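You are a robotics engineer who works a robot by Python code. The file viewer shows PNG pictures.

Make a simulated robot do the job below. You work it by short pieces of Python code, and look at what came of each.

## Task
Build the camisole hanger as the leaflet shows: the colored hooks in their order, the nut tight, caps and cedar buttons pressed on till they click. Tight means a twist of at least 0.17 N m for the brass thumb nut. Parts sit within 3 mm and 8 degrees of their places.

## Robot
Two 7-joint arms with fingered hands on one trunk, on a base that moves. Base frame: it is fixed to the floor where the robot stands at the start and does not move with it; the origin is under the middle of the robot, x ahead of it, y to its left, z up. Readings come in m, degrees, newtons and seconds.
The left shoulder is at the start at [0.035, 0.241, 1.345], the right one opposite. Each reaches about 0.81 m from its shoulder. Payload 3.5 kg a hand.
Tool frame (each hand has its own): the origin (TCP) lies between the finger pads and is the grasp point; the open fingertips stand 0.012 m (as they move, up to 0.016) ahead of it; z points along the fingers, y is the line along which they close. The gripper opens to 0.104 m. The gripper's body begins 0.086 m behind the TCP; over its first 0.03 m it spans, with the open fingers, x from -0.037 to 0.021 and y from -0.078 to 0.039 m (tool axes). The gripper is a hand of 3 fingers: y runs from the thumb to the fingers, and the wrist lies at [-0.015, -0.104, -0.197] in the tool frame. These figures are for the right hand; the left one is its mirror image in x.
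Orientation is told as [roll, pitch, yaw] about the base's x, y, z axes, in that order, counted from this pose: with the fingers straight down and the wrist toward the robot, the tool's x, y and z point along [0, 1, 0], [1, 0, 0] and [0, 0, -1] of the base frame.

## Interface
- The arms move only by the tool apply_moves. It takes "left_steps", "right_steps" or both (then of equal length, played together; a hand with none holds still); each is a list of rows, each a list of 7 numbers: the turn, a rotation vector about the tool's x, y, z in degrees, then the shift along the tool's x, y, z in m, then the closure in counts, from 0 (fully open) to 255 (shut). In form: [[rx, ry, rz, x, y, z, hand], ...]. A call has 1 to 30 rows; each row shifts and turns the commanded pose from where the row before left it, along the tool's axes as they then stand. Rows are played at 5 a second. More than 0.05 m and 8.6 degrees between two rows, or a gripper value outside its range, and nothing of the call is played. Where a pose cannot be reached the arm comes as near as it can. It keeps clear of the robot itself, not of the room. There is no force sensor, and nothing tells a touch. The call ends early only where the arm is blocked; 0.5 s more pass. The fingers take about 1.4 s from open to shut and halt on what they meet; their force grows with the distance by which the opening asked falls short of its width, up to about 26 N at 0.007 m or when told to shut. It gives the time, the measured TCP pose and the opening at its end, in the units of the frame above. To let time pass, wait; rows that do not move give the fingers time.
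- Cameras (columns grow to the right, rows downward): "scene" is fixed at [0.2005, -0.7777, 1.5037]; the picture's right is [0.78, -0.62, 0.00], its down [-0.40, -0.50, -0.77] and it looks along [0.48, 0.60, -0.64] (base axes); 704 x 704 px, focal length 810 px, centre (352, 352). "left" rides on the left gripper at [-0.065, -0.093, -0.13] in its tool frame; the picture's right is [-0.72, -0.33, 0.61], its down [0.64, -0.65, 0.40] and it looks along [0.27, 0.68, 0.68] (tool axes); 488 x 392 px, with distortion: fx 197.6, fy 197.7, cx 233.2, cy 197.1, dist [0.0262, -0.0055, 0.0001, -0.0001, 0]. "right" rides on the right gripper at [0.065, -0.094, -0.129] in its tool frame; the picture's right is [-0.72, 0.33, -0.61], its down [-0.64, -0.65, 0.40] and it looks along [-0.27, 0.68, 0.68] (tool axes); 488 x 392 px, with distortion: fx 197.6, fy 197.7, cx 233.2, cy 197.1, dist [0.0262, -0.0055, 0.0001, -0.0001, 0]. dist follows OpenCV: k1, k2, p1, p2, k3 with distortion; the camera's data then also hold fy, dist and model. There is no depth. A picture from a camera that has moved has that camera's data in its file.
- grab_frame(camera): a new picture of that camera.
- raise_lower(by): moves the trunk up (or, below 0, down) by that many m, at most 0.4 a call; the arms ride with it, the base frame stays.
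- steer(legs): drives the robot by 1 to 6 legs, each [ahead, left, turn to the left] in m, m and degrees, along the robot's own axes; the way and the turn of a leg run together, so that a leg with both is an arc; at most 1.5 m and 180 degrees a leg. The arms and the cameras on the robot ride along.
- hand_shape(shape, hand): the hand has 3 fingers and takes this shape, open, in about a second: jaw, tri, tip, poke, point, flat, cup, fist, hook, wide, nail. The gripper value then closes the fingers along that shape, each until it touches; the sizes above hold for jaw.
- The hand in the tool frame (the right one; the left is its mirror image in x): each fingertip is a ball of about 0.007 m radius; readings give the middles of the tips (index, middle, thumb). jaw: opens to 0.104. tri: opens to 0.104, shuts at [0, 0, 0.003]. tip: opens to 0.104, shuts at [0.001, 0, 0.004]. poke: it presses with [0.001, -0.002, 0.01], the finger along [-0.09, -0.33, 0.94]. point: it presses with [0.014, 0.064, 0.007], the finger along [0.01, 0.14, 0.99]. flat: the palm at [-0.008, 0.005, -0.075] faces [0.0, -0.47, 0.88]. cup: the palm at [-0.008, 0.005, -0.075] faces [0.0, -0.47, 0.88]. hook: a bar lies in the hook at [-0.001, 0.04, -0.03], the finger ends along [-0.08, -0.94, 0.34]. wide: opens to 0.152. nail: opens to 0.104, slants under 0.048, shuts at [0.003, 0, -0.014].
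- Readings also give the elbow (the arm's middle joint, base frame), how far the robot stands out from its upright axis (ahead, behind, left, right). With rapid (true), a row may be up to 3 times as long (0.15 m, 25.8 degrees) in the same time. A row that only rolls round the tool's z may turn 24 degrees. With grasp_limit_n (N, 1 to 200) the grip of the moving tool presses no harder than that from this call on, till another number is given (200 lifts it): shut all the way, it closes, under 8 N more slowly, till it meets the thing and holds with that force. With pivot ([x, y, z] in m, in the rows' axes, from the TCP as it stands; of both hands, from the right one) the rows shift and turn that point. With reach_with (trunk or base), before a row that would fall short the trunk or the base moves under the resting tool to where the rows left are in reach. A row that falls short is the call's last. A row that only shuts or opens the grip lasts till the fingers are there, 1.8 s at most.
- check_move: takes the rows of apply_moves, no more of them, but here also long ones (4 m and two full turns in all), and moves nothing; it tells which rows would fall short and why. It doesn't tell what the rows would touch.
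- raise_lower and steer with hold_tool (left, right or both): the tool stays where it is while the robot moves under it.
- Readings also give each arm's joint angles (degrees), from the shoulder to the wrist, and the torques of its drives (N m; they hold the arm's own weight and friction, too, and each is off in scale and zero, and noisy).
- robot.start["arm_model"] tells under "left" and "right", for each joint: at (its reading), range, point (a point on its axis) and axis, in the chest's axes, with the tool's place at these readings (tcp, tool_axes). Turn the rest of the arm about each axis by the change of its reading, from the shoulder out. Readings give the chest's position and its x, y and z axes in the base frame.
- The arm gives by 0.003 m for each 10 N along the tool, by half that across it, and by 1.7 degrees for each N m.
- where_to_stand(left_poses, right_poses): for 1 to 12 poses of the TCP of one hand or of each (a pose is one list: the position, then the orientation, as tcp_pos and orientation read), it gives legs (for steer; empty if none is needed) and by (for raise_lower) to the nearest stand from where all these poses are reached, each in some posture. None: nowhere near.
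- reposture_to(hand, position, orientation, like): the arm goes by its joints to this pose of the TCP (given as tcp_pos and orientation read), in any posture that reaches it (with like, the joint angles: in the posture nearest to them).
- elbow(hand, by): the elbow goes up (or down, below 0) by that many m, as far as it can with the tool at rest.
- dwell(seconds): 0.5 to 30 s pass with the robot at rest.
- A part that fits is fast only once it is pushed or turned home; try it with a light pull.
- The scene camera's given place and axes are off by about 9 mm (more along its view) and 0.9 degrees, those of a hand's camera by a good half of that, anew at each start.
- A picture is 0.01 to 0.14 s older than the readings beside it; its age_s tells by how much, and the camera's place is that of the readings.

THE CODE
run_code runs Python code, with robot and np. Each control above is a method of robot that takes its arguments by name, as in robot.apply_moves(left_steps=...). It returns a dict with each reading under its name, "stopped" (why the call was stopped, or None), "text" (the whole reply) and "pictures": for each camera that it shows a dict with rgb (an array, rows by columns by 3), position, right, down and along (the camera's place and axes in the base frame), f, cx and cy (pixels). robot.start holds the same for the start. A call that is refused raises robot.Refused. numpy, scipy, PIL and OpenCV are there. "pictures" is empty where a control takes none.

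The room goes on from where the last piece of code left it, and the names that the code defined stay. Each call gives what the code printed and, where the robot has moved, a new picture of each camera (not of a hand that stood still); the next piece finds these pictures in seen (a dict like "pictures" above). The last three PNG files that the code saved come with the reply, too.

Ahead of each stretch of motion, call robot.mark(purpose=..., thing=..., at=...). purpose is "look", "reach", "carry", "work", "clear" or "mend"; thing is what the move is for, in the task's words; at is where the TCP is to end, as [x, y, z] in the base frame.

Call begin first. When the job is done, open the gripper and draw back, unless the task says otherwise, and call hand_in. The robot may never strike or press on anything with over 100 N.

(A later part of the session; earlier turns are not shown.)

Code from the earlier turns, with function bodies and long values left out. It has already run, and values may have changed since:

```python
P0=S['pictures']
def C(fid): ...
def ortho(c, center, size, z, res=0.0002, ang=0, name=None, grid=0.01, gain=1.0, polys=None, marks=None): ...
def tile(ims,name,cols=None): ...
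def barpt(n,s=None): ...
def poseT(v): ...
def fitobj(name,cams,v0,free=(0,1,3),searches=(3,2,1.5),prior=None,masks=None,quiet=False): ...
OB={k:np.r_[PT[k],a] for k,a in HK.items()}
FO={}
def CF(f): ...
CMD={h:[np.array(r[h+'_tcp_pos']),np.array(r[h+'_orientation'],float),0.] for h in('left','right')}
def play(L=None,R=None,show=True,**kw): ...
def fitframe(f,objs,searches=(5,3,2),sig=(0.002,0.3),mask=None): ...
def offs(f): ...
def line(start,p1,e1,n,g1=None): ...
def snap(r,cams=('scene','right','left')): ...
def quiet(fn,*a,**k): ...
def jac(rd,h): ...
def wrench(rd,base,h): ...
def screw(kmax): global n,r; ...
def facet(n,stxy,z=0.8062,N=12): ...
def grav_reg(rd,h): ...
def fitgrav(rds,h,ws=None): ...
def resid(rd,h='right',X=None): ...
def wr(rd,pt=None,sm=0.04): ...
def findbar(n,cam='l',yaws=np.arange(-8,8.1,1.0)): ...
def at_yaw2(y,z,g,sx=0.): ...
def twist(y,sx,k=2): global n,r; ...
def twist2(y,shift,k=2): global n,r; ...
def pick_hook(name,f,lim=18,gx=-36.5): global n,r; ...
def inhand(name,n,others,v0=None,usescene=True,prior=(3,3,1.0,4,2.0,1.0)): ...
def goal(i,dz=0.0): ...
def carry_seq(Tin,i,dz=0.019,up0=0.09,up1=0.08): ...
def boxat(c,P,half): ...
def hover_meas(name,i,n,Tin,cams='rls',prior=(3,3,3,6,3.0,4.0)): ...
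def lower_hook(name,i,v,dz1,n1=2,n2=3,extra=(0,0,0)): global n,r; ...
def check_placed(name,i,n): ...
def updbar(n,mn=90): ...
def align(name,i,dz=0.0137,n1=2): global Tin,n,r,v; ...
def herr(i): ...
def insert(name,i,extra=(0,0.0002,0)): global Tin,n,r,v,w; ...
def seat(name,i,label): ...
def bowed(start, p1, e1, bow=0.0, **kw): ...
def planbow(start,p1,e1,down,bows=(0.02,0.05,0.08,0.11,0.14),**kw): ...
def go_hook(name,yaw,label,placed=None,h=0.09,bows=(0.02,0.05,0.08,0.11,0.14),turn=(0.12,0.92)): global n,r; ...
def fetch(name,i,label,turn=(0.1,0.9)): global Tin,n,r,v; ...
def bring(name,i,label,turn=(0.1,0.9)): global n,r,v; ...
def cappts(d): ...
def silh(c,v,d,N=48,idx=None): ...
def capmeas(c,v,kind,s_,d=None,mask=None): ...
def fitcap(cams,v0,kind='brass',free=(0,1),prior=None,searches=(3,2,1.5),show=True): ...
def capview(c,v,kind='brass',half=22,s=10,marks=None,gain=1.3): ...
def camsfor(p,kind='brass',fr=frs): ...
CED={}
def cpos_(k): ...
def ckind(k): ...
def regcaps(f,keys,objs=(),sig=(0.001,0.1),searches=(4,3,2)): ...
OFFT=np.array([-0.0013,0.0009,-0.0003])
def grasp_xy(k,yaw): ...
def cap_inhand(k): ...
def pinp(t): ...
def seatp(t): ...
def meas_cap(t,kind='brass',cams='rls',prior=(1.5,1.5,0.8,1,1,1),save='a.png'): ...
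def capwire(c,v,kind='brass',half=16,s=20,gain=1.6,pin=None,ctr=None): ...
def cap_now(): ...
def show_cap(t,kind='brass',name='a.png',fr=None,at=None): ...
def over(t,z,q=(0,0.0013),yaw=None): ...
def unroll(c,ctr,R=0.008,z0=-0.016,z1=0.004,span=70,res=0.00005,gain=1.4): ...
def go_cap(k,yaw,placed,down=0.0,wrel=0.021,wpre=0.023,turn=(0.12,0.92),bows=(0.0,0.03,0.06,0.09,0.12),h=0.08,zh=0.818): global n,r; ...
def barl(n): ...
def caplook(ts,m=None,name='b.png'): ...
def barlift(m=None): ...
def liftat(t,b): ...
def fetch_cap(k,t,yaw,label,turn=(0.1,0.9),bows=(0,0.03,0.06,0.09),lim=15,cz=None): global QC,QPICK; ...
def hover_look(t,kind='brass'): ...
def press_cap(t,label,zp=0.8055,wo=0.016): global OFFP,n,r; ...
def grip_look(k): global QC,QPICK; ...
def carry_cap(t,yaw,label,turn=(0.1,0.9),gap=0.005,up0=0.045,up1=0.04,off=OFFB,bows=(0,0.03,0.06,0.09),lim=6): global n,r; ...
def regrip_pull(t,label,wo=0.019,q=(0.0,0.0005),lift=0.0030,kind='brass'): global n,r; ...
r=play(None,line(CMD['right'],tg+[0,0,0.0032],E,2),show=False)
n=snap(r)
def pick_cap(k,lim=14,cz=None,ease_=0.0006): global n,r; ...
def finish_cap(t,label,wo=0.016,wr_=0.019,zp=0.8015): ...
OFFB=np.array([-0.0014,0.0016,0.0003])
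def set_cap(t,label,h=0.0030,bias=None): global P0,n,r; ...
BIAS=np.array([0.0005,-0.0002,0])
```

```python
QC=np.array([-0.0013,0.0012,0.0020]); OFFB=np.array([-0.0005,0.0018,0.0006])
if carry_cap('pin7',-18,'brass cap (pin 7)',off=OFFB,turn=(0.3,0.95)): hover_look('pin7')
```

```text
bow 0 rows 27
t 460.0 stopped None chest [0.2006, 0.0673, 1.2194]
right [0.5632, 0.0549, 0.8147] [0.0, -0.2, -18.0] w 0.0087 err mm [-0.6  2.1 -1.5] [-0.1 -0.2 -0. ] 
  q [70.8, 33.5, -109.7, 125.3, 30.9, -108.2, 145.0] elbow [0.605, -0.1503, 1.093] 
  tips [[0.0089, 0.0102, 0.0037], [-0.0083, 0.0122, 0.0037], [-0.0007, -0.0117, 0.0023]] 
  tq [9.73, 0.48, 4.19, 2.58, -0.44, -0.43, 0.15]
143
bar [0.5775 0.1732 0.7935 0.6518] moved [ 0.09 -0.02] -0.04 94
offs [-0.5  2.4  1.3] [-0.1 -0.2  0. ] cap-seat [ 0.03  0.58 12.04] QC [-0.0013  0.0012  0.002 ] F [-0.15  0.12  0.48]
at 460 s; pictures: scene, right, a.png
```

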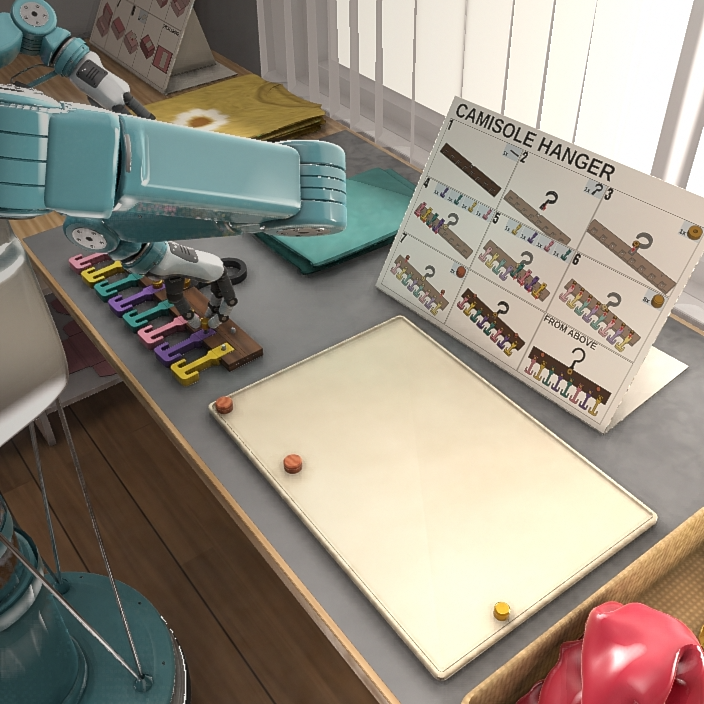

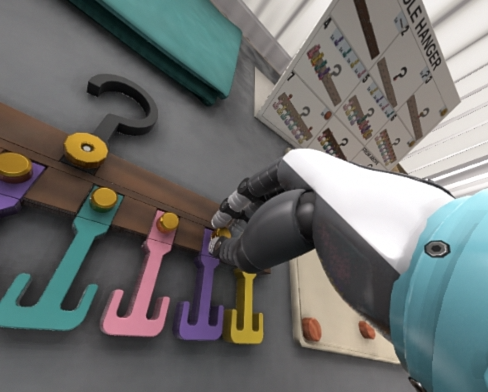

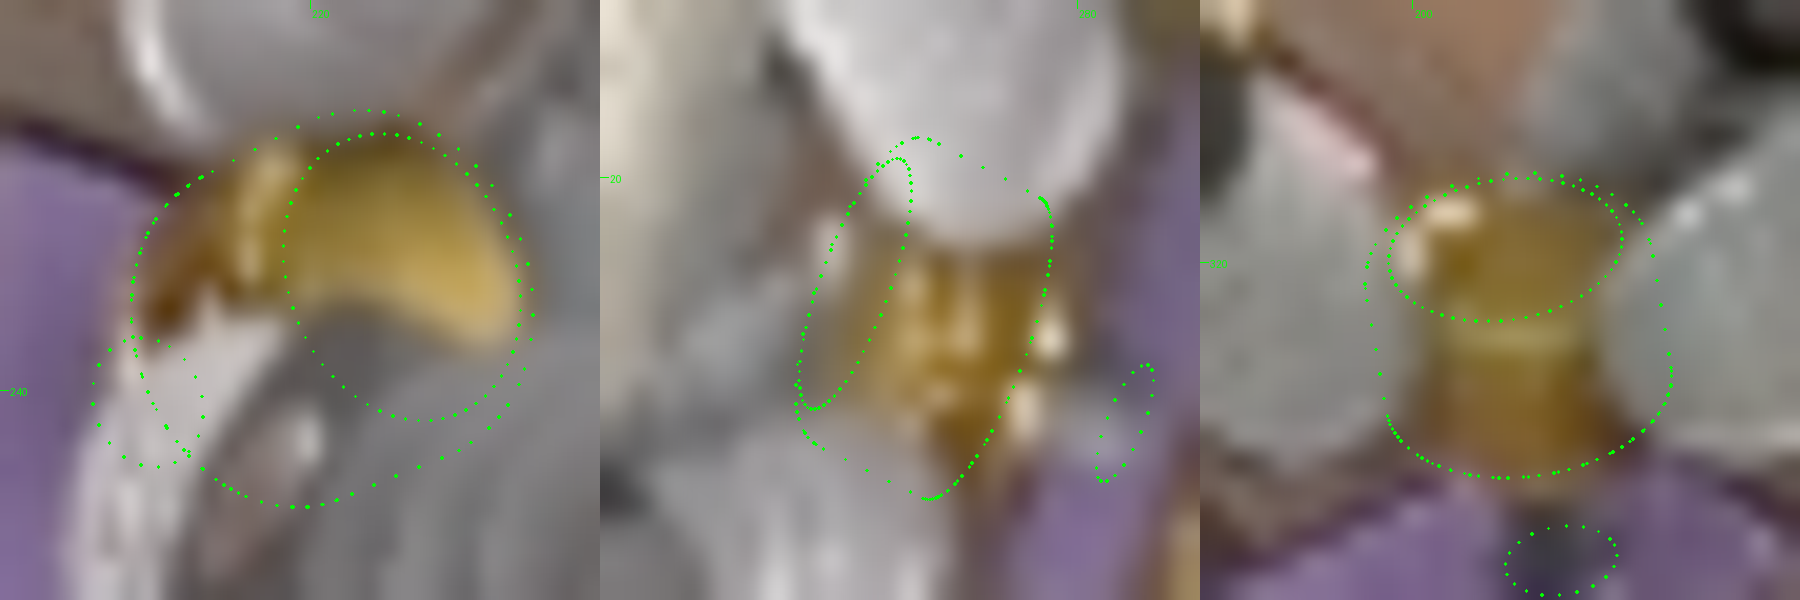

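```python
QC=np.array([-0.0015,0.0014,0.0026]); BIAS=np.array([0.0003,0,0])
regrip_pull.__defaults__=(0.019,(-0.0004,0.0016),0.0030,'brass')
finish_cap('pin7','brass cap (pin 7)')
```

```text
err [ 0.16  0.32 11.44]
bar hidden in scene 72
144 cap-seat [-0.11 -0.59  2.89] F [-1.07 -0.45 -0.52] w 0.0097
bar [0.5781 0.1732 0.7935 0.768 ] moved [0.65 0.01] 0.12 91
145 press: tcp-seat [-1.3  3.4 11.4] F [ 2.13  3.77 31.6 ] [[0.0096, 0.0047, 0.002], [-0.0106, 0.0027, 0.0021], [-0.0005, -0.0048, 0.0033]]
147 pull F [-1.2   0.11 -3.29] tips [[0.0088, 0.0104, 0.0036], [-0.0106, 0.0125, 0.0041], [0.0001, -0.0107, 0.0034]] bar lifted at the pin, mm [ 1.45 -1.49  0.88] tcp [0.5622, 0.0516, 0.8097]
at 468 s; pictures: scene, right, b.png, a.png
```

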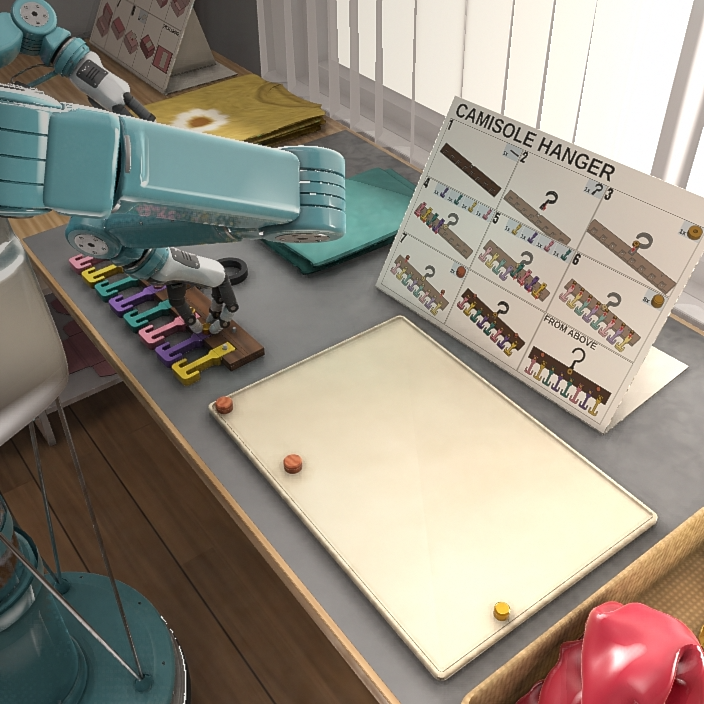

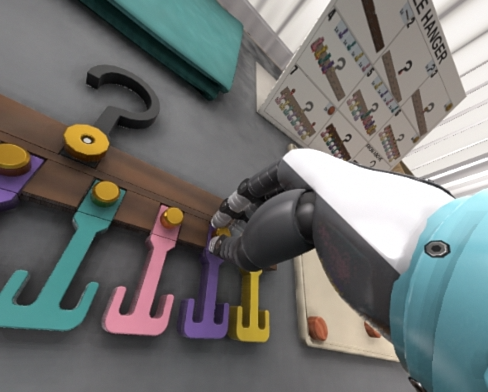

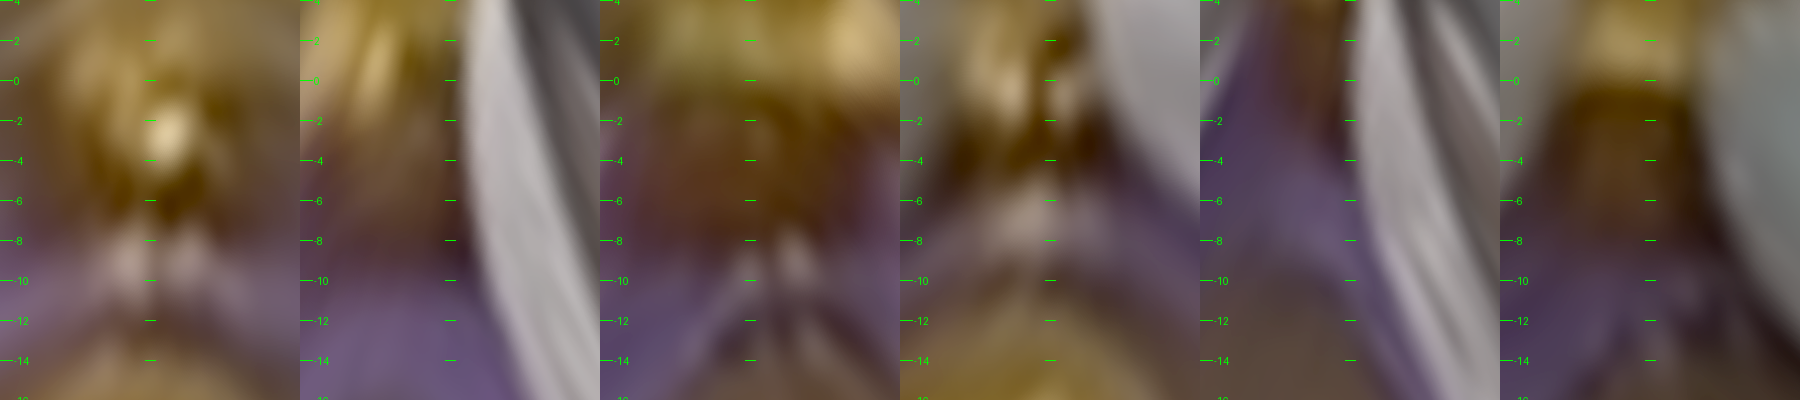

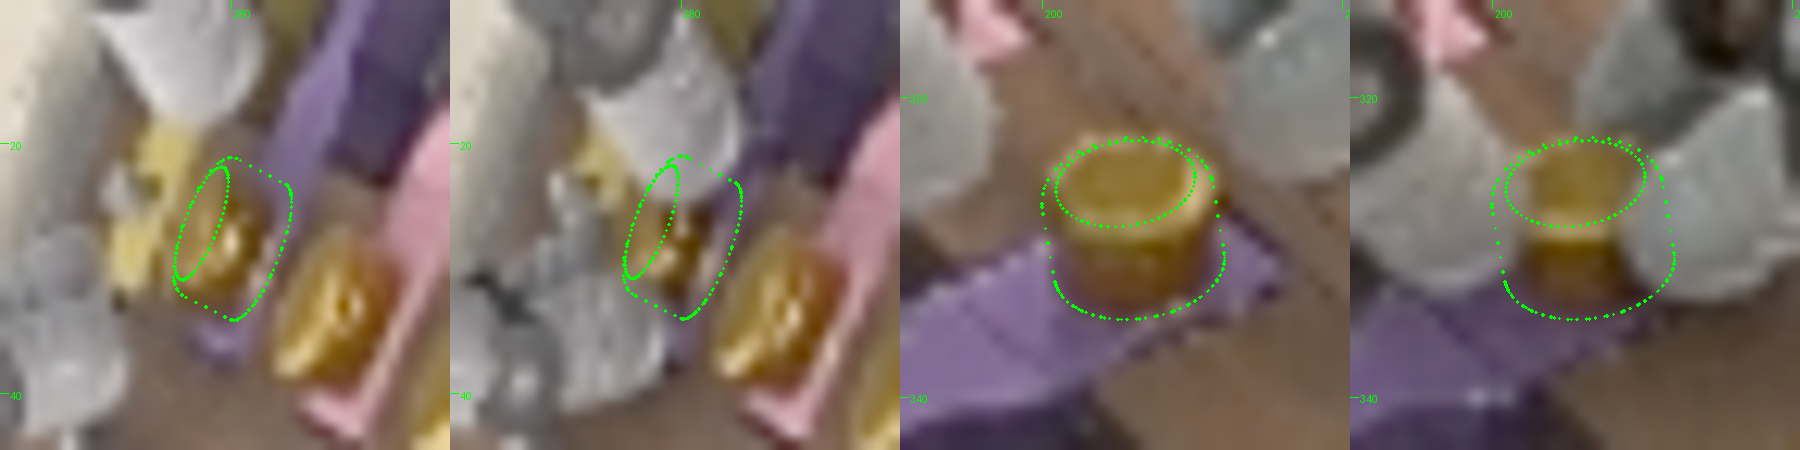

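```python
if go_cap('c8',12,'brass cap (pin 7)',down=0.0028,wrel=0.019,wpre=0.021,h=0.07):
    caplook(['pin5','pin6','pin7'],name='c.png')
    o=offs('r%d'%n)[0]
    if np.linalg.norm(o-OFFT)<0.003:
        pick_cap('c8'); qz,tp=grip_look('c8')
```

```text
bow 0.06 rows 26
t 475.3 stopped None chest [0.2002, 0.0683, 1.2197]
right [0.5692, -0.5188, 0.8182] [0.2, 0.0, 11.7] w 0.0192 err mm [-1.8  1.1 -0.1] [ 0.2  0.  -0.3] 
  q [84.9, 122.0, -136.0, 78.4, 6.3, 25.9, 75.4] elbow [0.3278, -0.4354, 1.2272] 
  tips [[0.009, 0.0179, 0.0039], [-0.0088, 0.0172, 0.0046], [-0.001, -0.0183, 0.0036]] 
  tq [-4.86, 2.05, 4.1, -1.28, 0.28, 0.17, 0.16]
148
bar hidden in scene 0
r148 reg on ['c8'] world mm [-0.05  0.79  0.02] n 39 offs [-1.6  2.3  0.3] [ 0.17  0.01 -0.37]
t 477.1 stopped None chest [0.2002, 0.0684, 1.2197]
right [0.5689, -0.5188, 0.8011] [0.2, 0.1, 11.7] w 0.0066 err mm [-2.4  2.1  0.5] [ 0.2  0.1 -0.3] 
  q [90.2, 120.9, -141.1, 75.3, 6.9, 26.2, 73.7] elbow [0.3308, -0.4371, 1.2088] 
  tips [[0.0091, 0.0093, 0.0039], [-0.0086, 0.011, 0.0039], [0.0003, -0.0137, 0.004]] 
  tq [-3.89, 1.52, 3.53, -1.49, 0.22, 0.22, 0.08]
149 wrench [-0.18 -1.34  0.12 -0.    0.    0.03]
r149 reg on [] world mm [0. 0. 0.] n 0 offs [-2.4  2.2  0.9] [ 0.19  0.05 -0.33]
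tcp over cap top mm 3.29 tips y [ 0.0093  0.011  -0.0137]
at 477 s; pictures: scene, right, c.png, b.png
```

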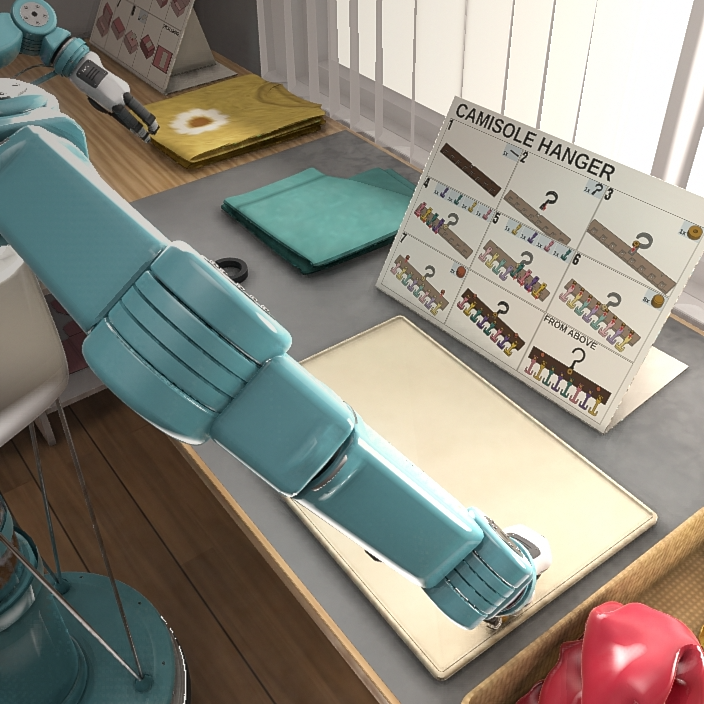

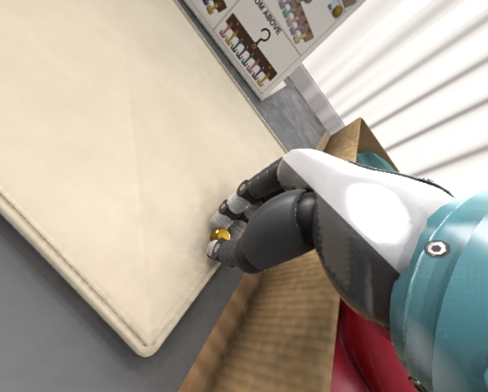

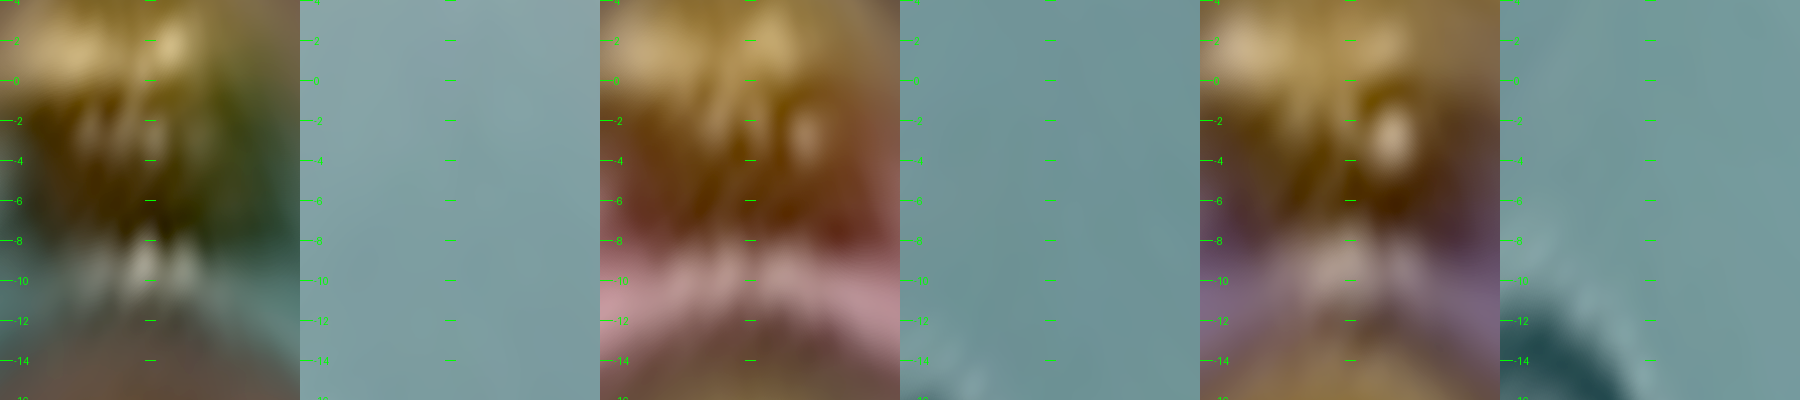

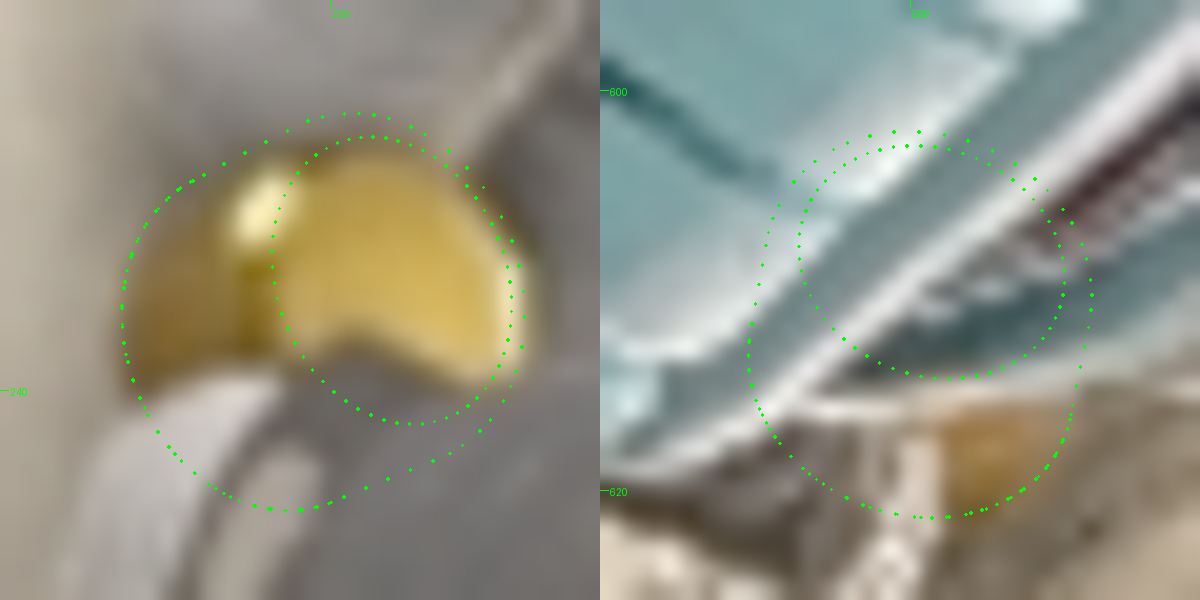

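```python
b=barl(n); b[1]+=0.0004; print(OB['bar'],b); OB['bar']=b
QC=np.array([-0.0006,0.0000,0.0025]); OFFB=np.array([-0.0006,0.0018,0.0005])
if carry_cap('pin8',-18,'brass cap (pin 8)',off=OFFB,turn=(0.3,0.95),bows=(0,0.02,0.04,0.06,0.08),up0=0.04,up1=0.035): hover_look('pin8')
```

```text
bar fit [0.58   0.1711 0.7935] [1.06] n [185] mad px 0.21 sd [0.05 0.09 0.02]
[0.5781047  0.17320046 0.79350309 0.78807803] [0.57996832 0.17153881 0.79350309 1.06053017]
bow 0.02 rows 24
t 482.3 stopped None chest [0.2003, 0.0684, 1.2194]
right [0.5681, 0.0037, 0.818] [0.2, 0.1, -17.8] w 0.0075 err mm [-1.   1.7  1.2] [0.2 0.  0.2] 
  q [69.2, 44.3, -111.0, 132.3, 24.9, -106.0, 142.6] elbow [0.6007, -0.2082, 1.1023] 
  tips [[0.0091, 0.0093, 0.0039], [-0.0086, 0.011, 0.0039], [-0.0001, -0.0117, 0.0034]] 
  tq [8.89, 1.85, 4.01, 2.66, -0.43, -0.31, 0.07]
150
bar hidden in scene 76
offs [1.  2.1 1.2] [ 0.3 -0.   0.1] cap-seat [ 1.63  0.3  12.03] QC [-0.0006  0.      0.0025] F [-0.03  0.48  1.15]
at 482 s; pictures: scene, right, a.png
```

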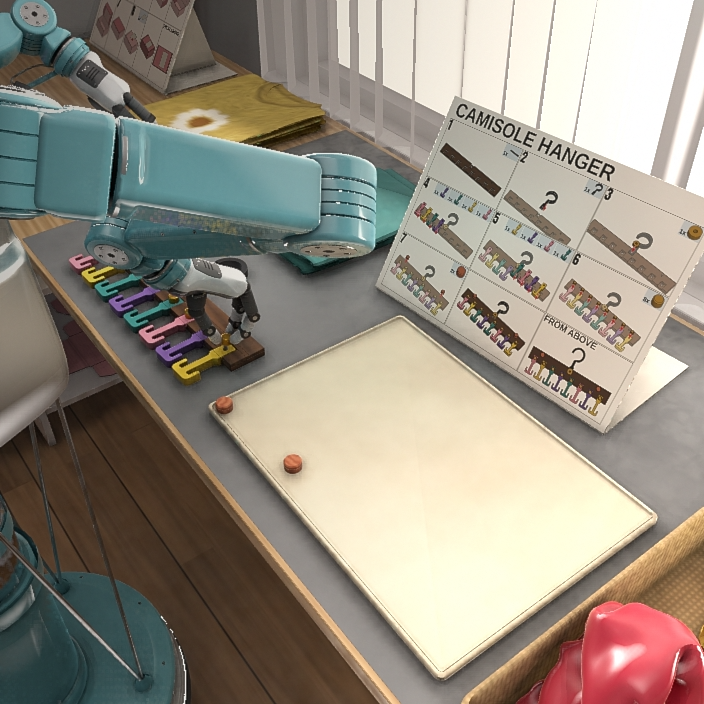

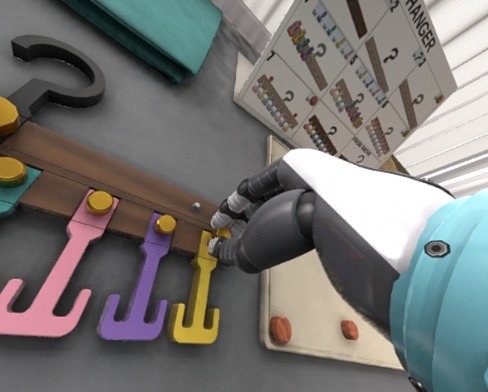

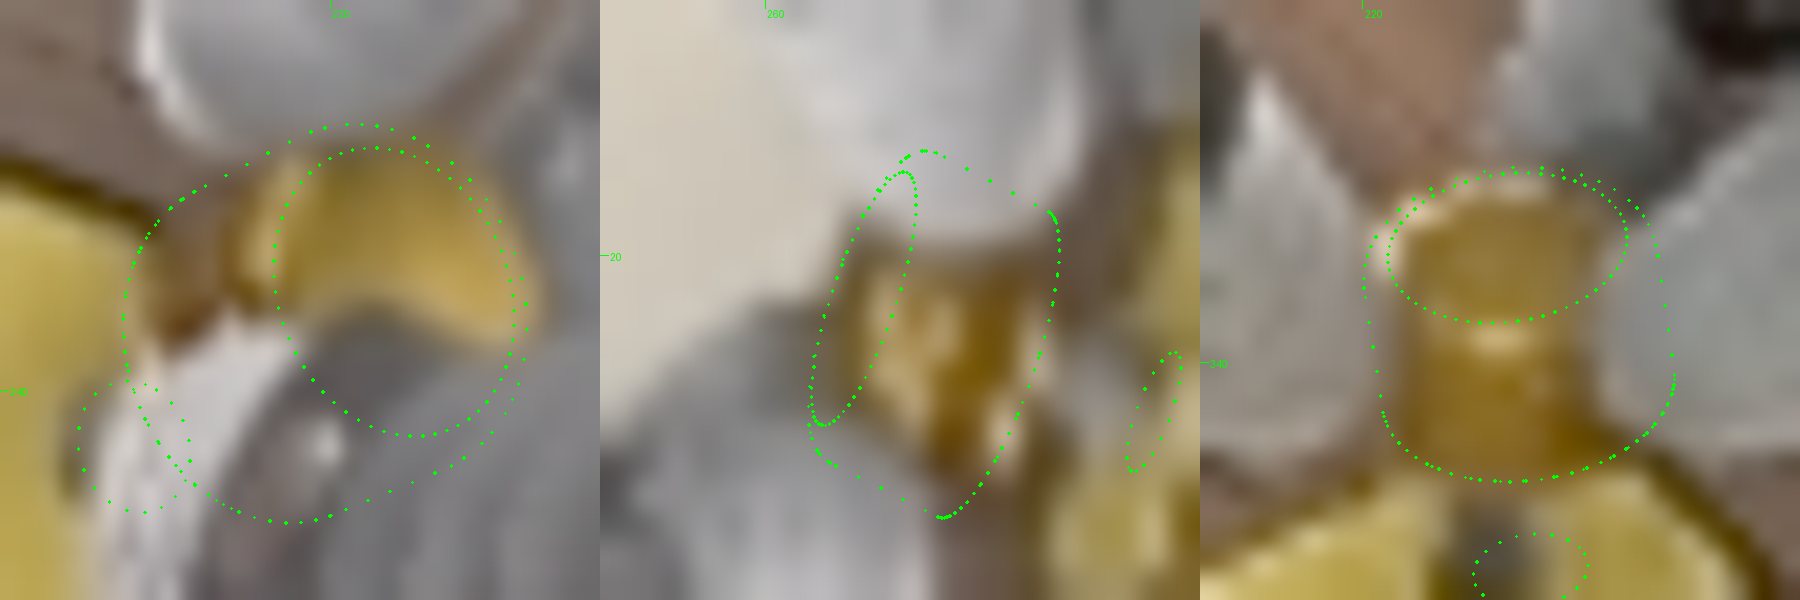

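```python
b1=fitobj('bar',[C('s%d'%n)],OB['bar']); b2=fitobj('bar',[C('l%d'%n)],OB['bar']); b3=fitobj('bar',[C('s%d'%n),C('l%d'%n)],OB['bar'])
for b in (OB['bar'],b1,b2,b3):
    p,R=poseT(b); print((p+R@barpt('pin8')*1e-3).round(4))
OB['bar']=0.5*(b1+b3); QC=np.array([-0.0012,0.0003,0.0023])
FO.pop('r%d'%n); hover_look('pin8')
```

```text
bar fit [0.5782 0.1719 0.7935] [1.11] n [76] mad px 0.09 sd [0.17 0.16 0.08]
bar fit [0.5799 0.1712 0.7935] [1.06] n [186] mad px 0.24 sd [0.05 0.1  0.02]
bar fit [0.5796 0.1713 0.7935] [0.93] n [76, 183] mad px 0.34 sd [0.06 0.08 0.03]
[0.5683 0.0032 0.7998]
[0.5666 0.0035 0.7998]
[0.5682 0.0028 0.7998]
[0.5675 0.003  0.7998]
offs [-0.1  2.1  1.2] [0.3 0.  0.1] cap-seat [ 1.78 -0.37 12.19] QC [-0.0012  0.0003  0.0023] F [-0.03  0.48  1.15]
at 482 s; pictures: a.png
```

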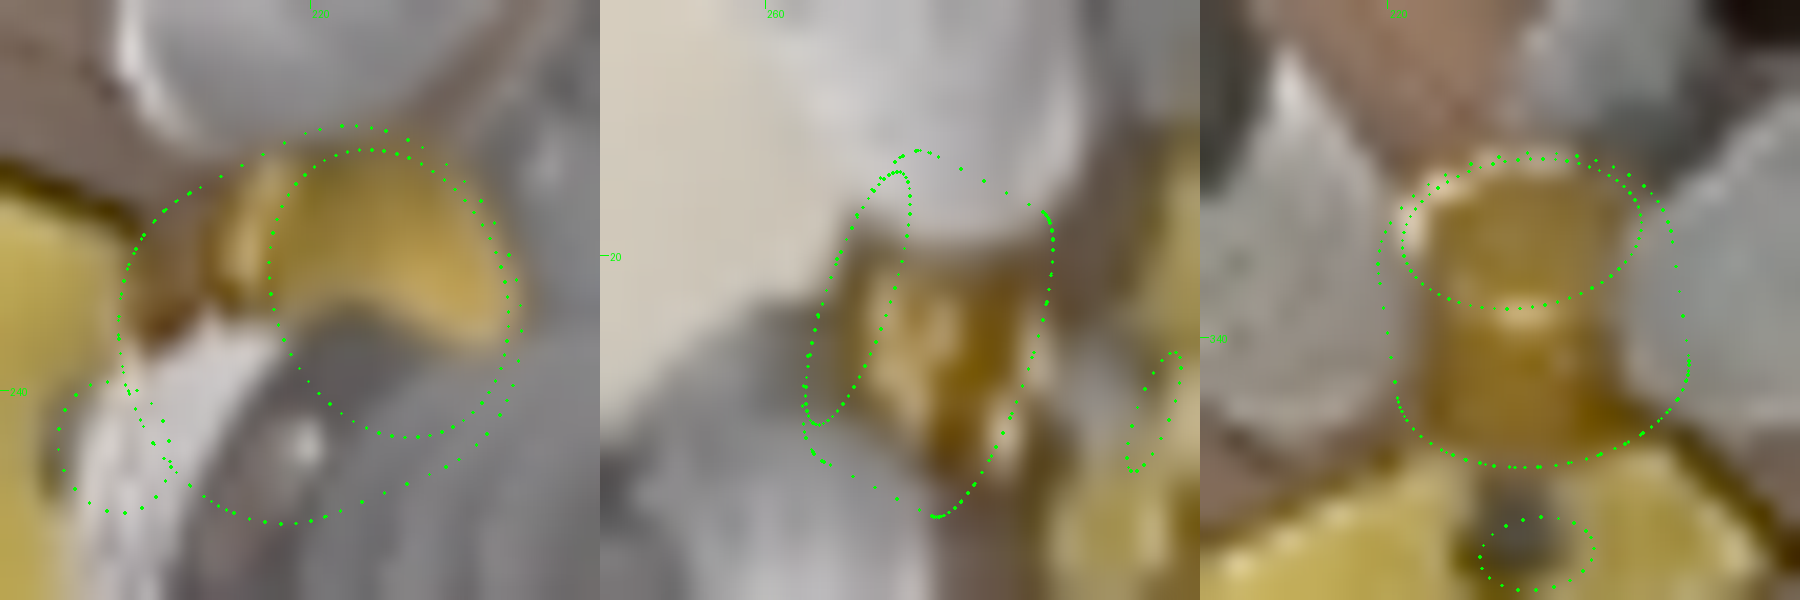

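```python
updbar.__defaults__=(65,); OB['bar']=b1
FO.pop('r%d'%n); quiet(fitframe,'r%d'%n,['bar'],sig=(0.001,0.1),searches=(4,3,2,1.5))
BIAS=np.array([0.0004,-0.0001,0])
finish_cap('pin8','brass cap (pin 8)')
```

```text
err [ 1.73 -0.35 12.23]
bar hidden in scene 46
151 cap-seat [-0.44 -0.2   2.82] F [-0.22  1.01  1.64] w 0.008
bar [0.5792 0.1718 0.7935 1.3636] moved [ 0.96 -0.06] 0.26 65
152 press: tcp-seat [-1.   1.8  9.8] F [ 1.88  4.34 28.7 ] [[0.0094, 0.0018, 0.0041], [-0.0088, 0.0006, 0.0009], [0.0003, -0.0051, 0.0015]]
154 pull F [-0.77  0.47 -1.69] tips [[0.0091, 0.0099, 0.004], [-0.0087, 0.0112, 0.0041], [0.0006, -0.0116, 0.0028]] bar lifted at the pin, mm [ 1.17 -1.07  1.02] tcp [0.5686, 0.0038, 0.8098]
at 490 s; pictures: scene, right, b.png, a.png
```

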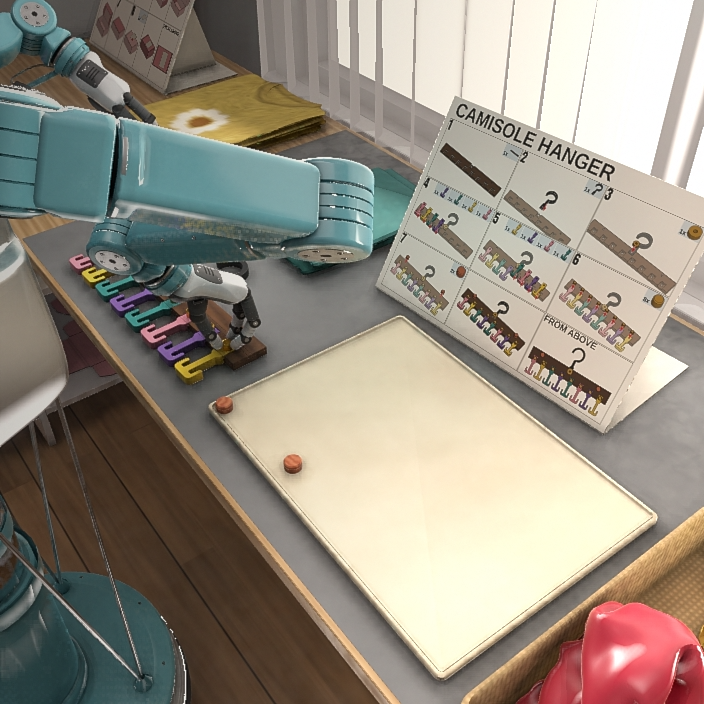

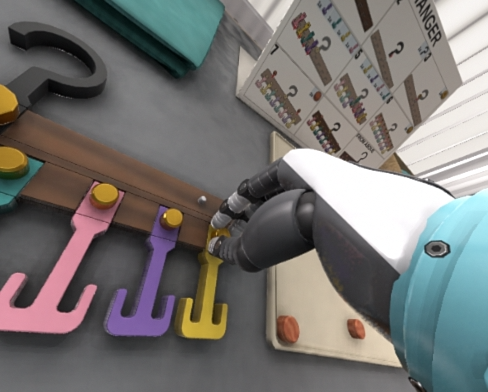

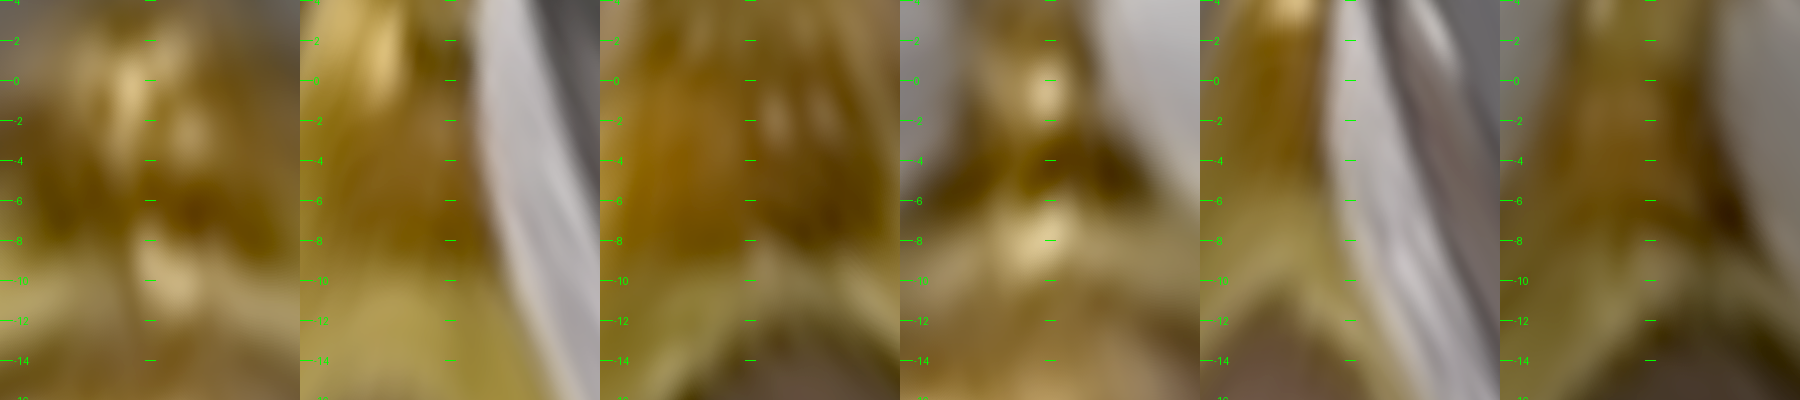

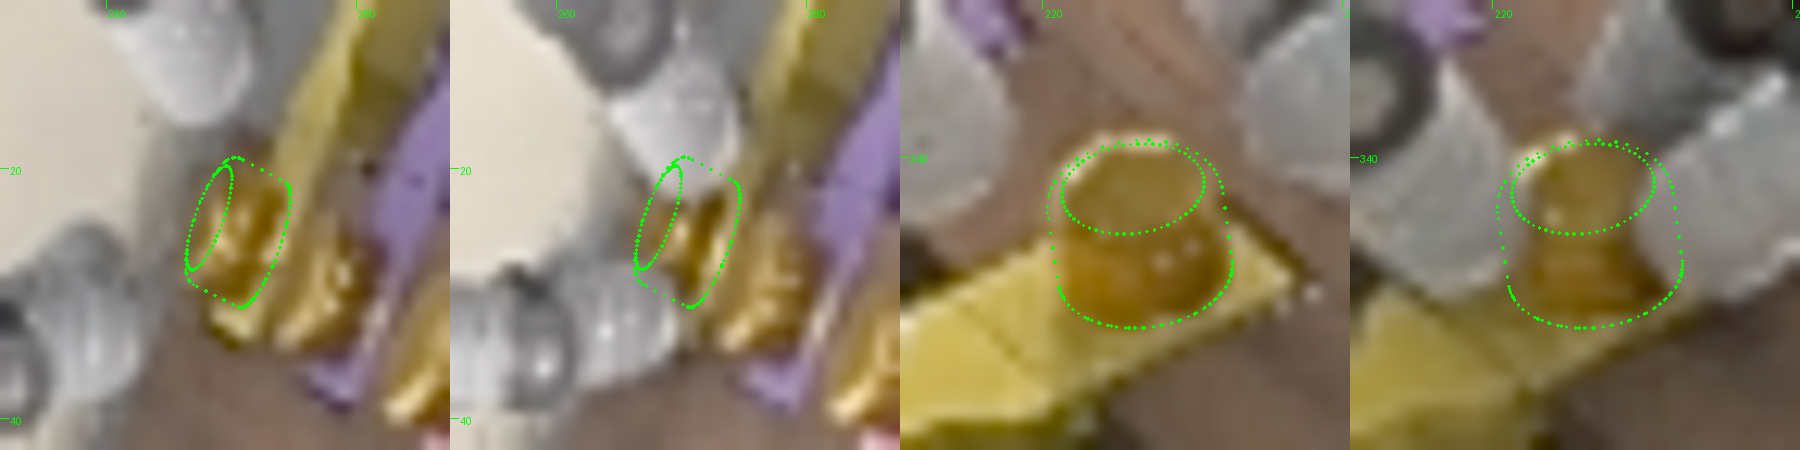

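```python
ims=[]
d=CED['d1']; circ=[d+0.011*np.array([np.cos(a),np.sin(a),0]) for a in np.linspace(0,6.29,40)]
for f in ('r65','r84','s140'):
    ims.append(ortho(CF(f) if f[0]=='r' else C(f),d[:2],(0.06,0.06),0.7882,res=0.0001,ang=0,grid=0.005,gain=1.0,polys=[circ]))
for f in ('r65','r84','s140'):
    ims.append(ortho(CF(f) if f[0]=='r' else C(f),d[:2],(0.06,0.06),0.7912,res=0.0001,ang=0,grid=0.005,gain=1.0,polys=[circ]))
tile(ims,'a.png',3)
for f in ('r65','r84'): print(CF(f)['position']-d)
```

```text
[-0.03437114 -0.01156664  0.12996307]
[-0.03063941 -0.11765904  0.15493911]
at 490 s; pictures: a.png
```

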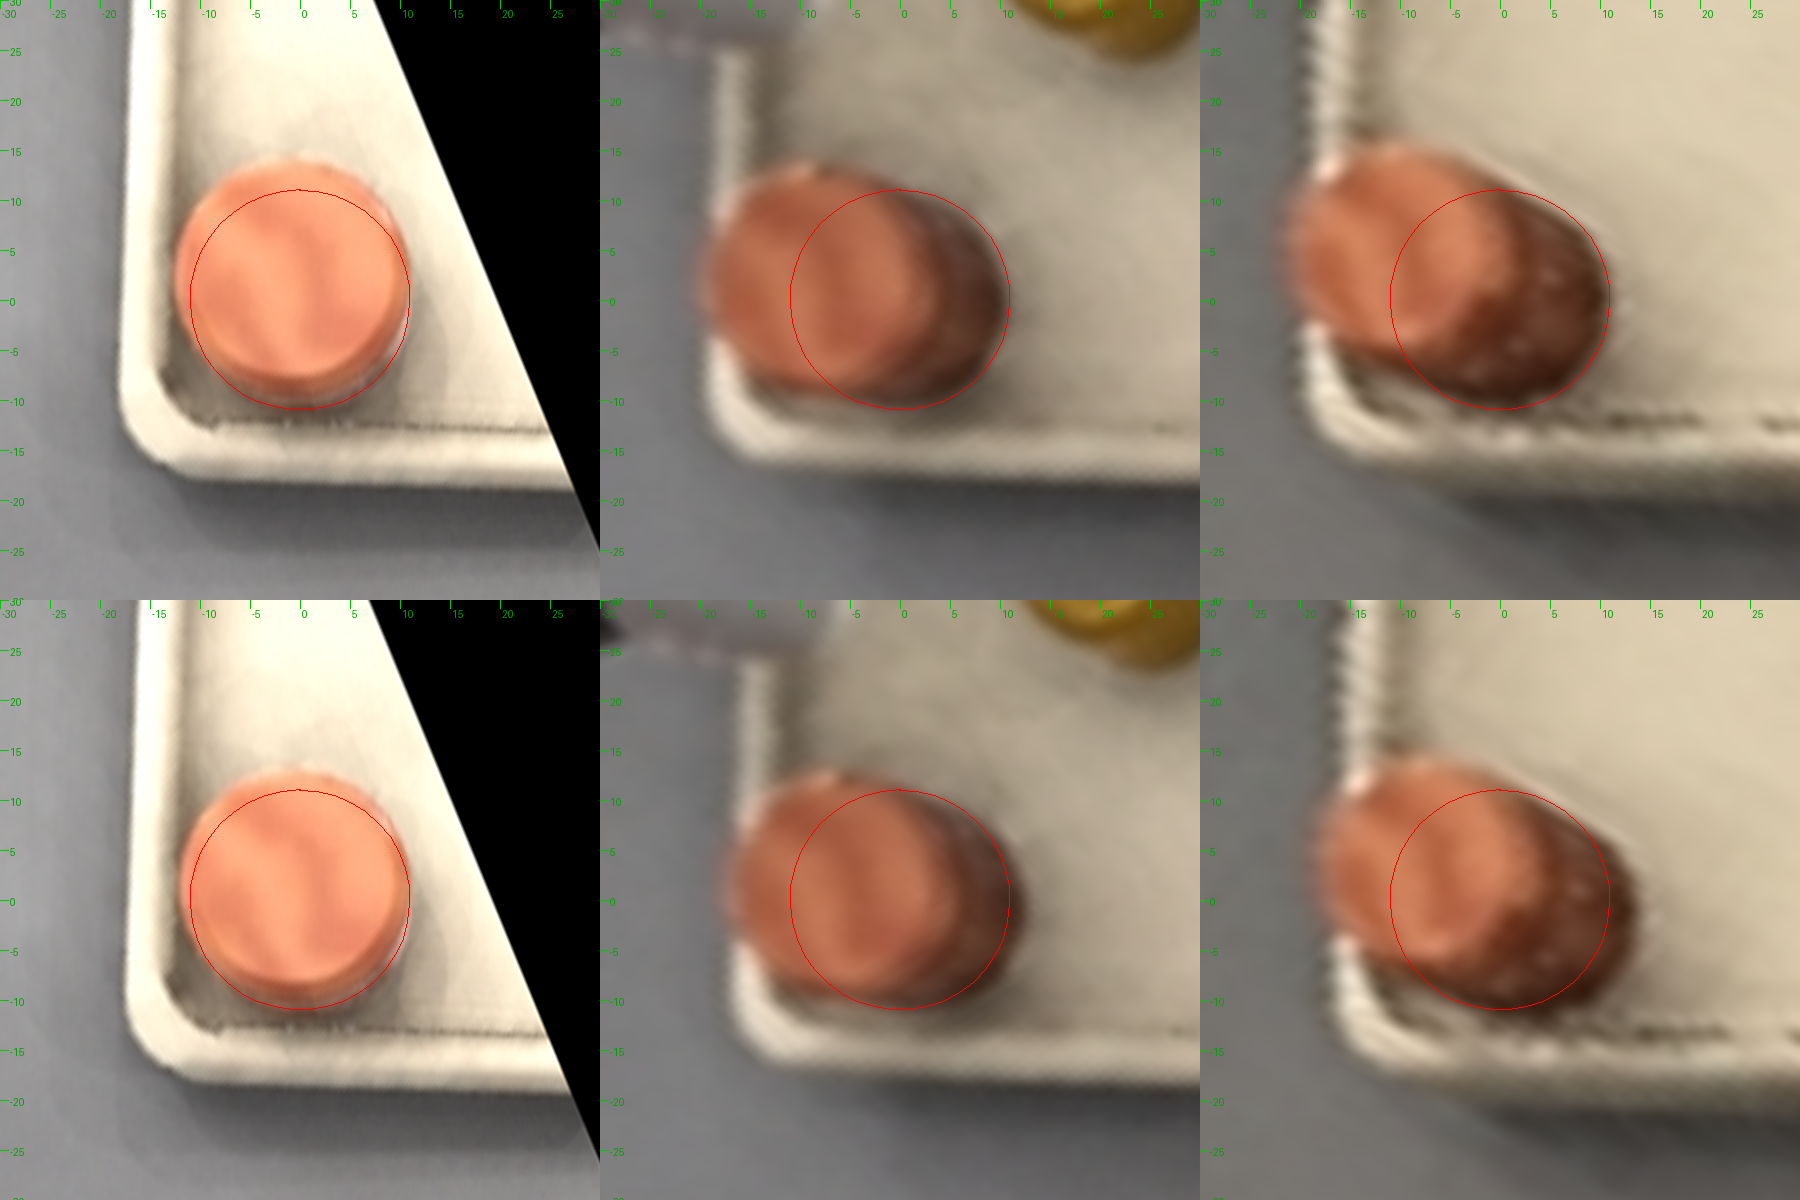

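```python
for d_ in CED: CED[d_][2]=0.7983
if go_cap('d1',135,'brass cap (pin 8)',down=0.0028,wrel=0.019,wpre=0.029,h=0.06,zh=0.820,turn=(0.1,0.9),bows=(0.02,0.04,0.06,0.08,0.1)):
    caplook(['pin6','pin7','pin8'],name='c.png')
    tile([capwire(CF('r%d'%n),CED['d1'],'ced',half=40,s=7.5),capwire(C('s%d'%n),CED['d1'],'ced',half=30,s=10)],'a.png')
```

```text
bow 0.02 rows 28
t 498.0 stopped None chest [0.201, 0.0686, 1.2172]
right [0.509, -0.0921, 0.8215] [-0.1, -0.1, 134.9] w 0.0274 err mm [-0.3  0.9  1.2] [ 0.1 -0.  -0.1] 
  q [81.2, 82.2, -118.3, 122.5, 107.7, -43.8, -88.3] elbow [0.5248, -0.37, 1.1842] 
  tips [[0.0089, 0.022, 0.0037], [-0.009, 0.0213, 0.0039], [0.0007, -0.0222, 0.003]] 
  tq [4.8, 2.06, 3.88, 2.18, 0.33, 0.09, 0.12]
155
bar [0.5802 0.1713 0.7935 1.4769] moved [ 0.62 -0.55] 0.11 146
r155 reg on ['d1'] world mm [ 0.54 -1.03  0.21] n 48 offs [0.1 0.4 0.7] [-0.06 -0.09 -0.15]
at 498 s; pictures: scene, right, c.png, a.png
```

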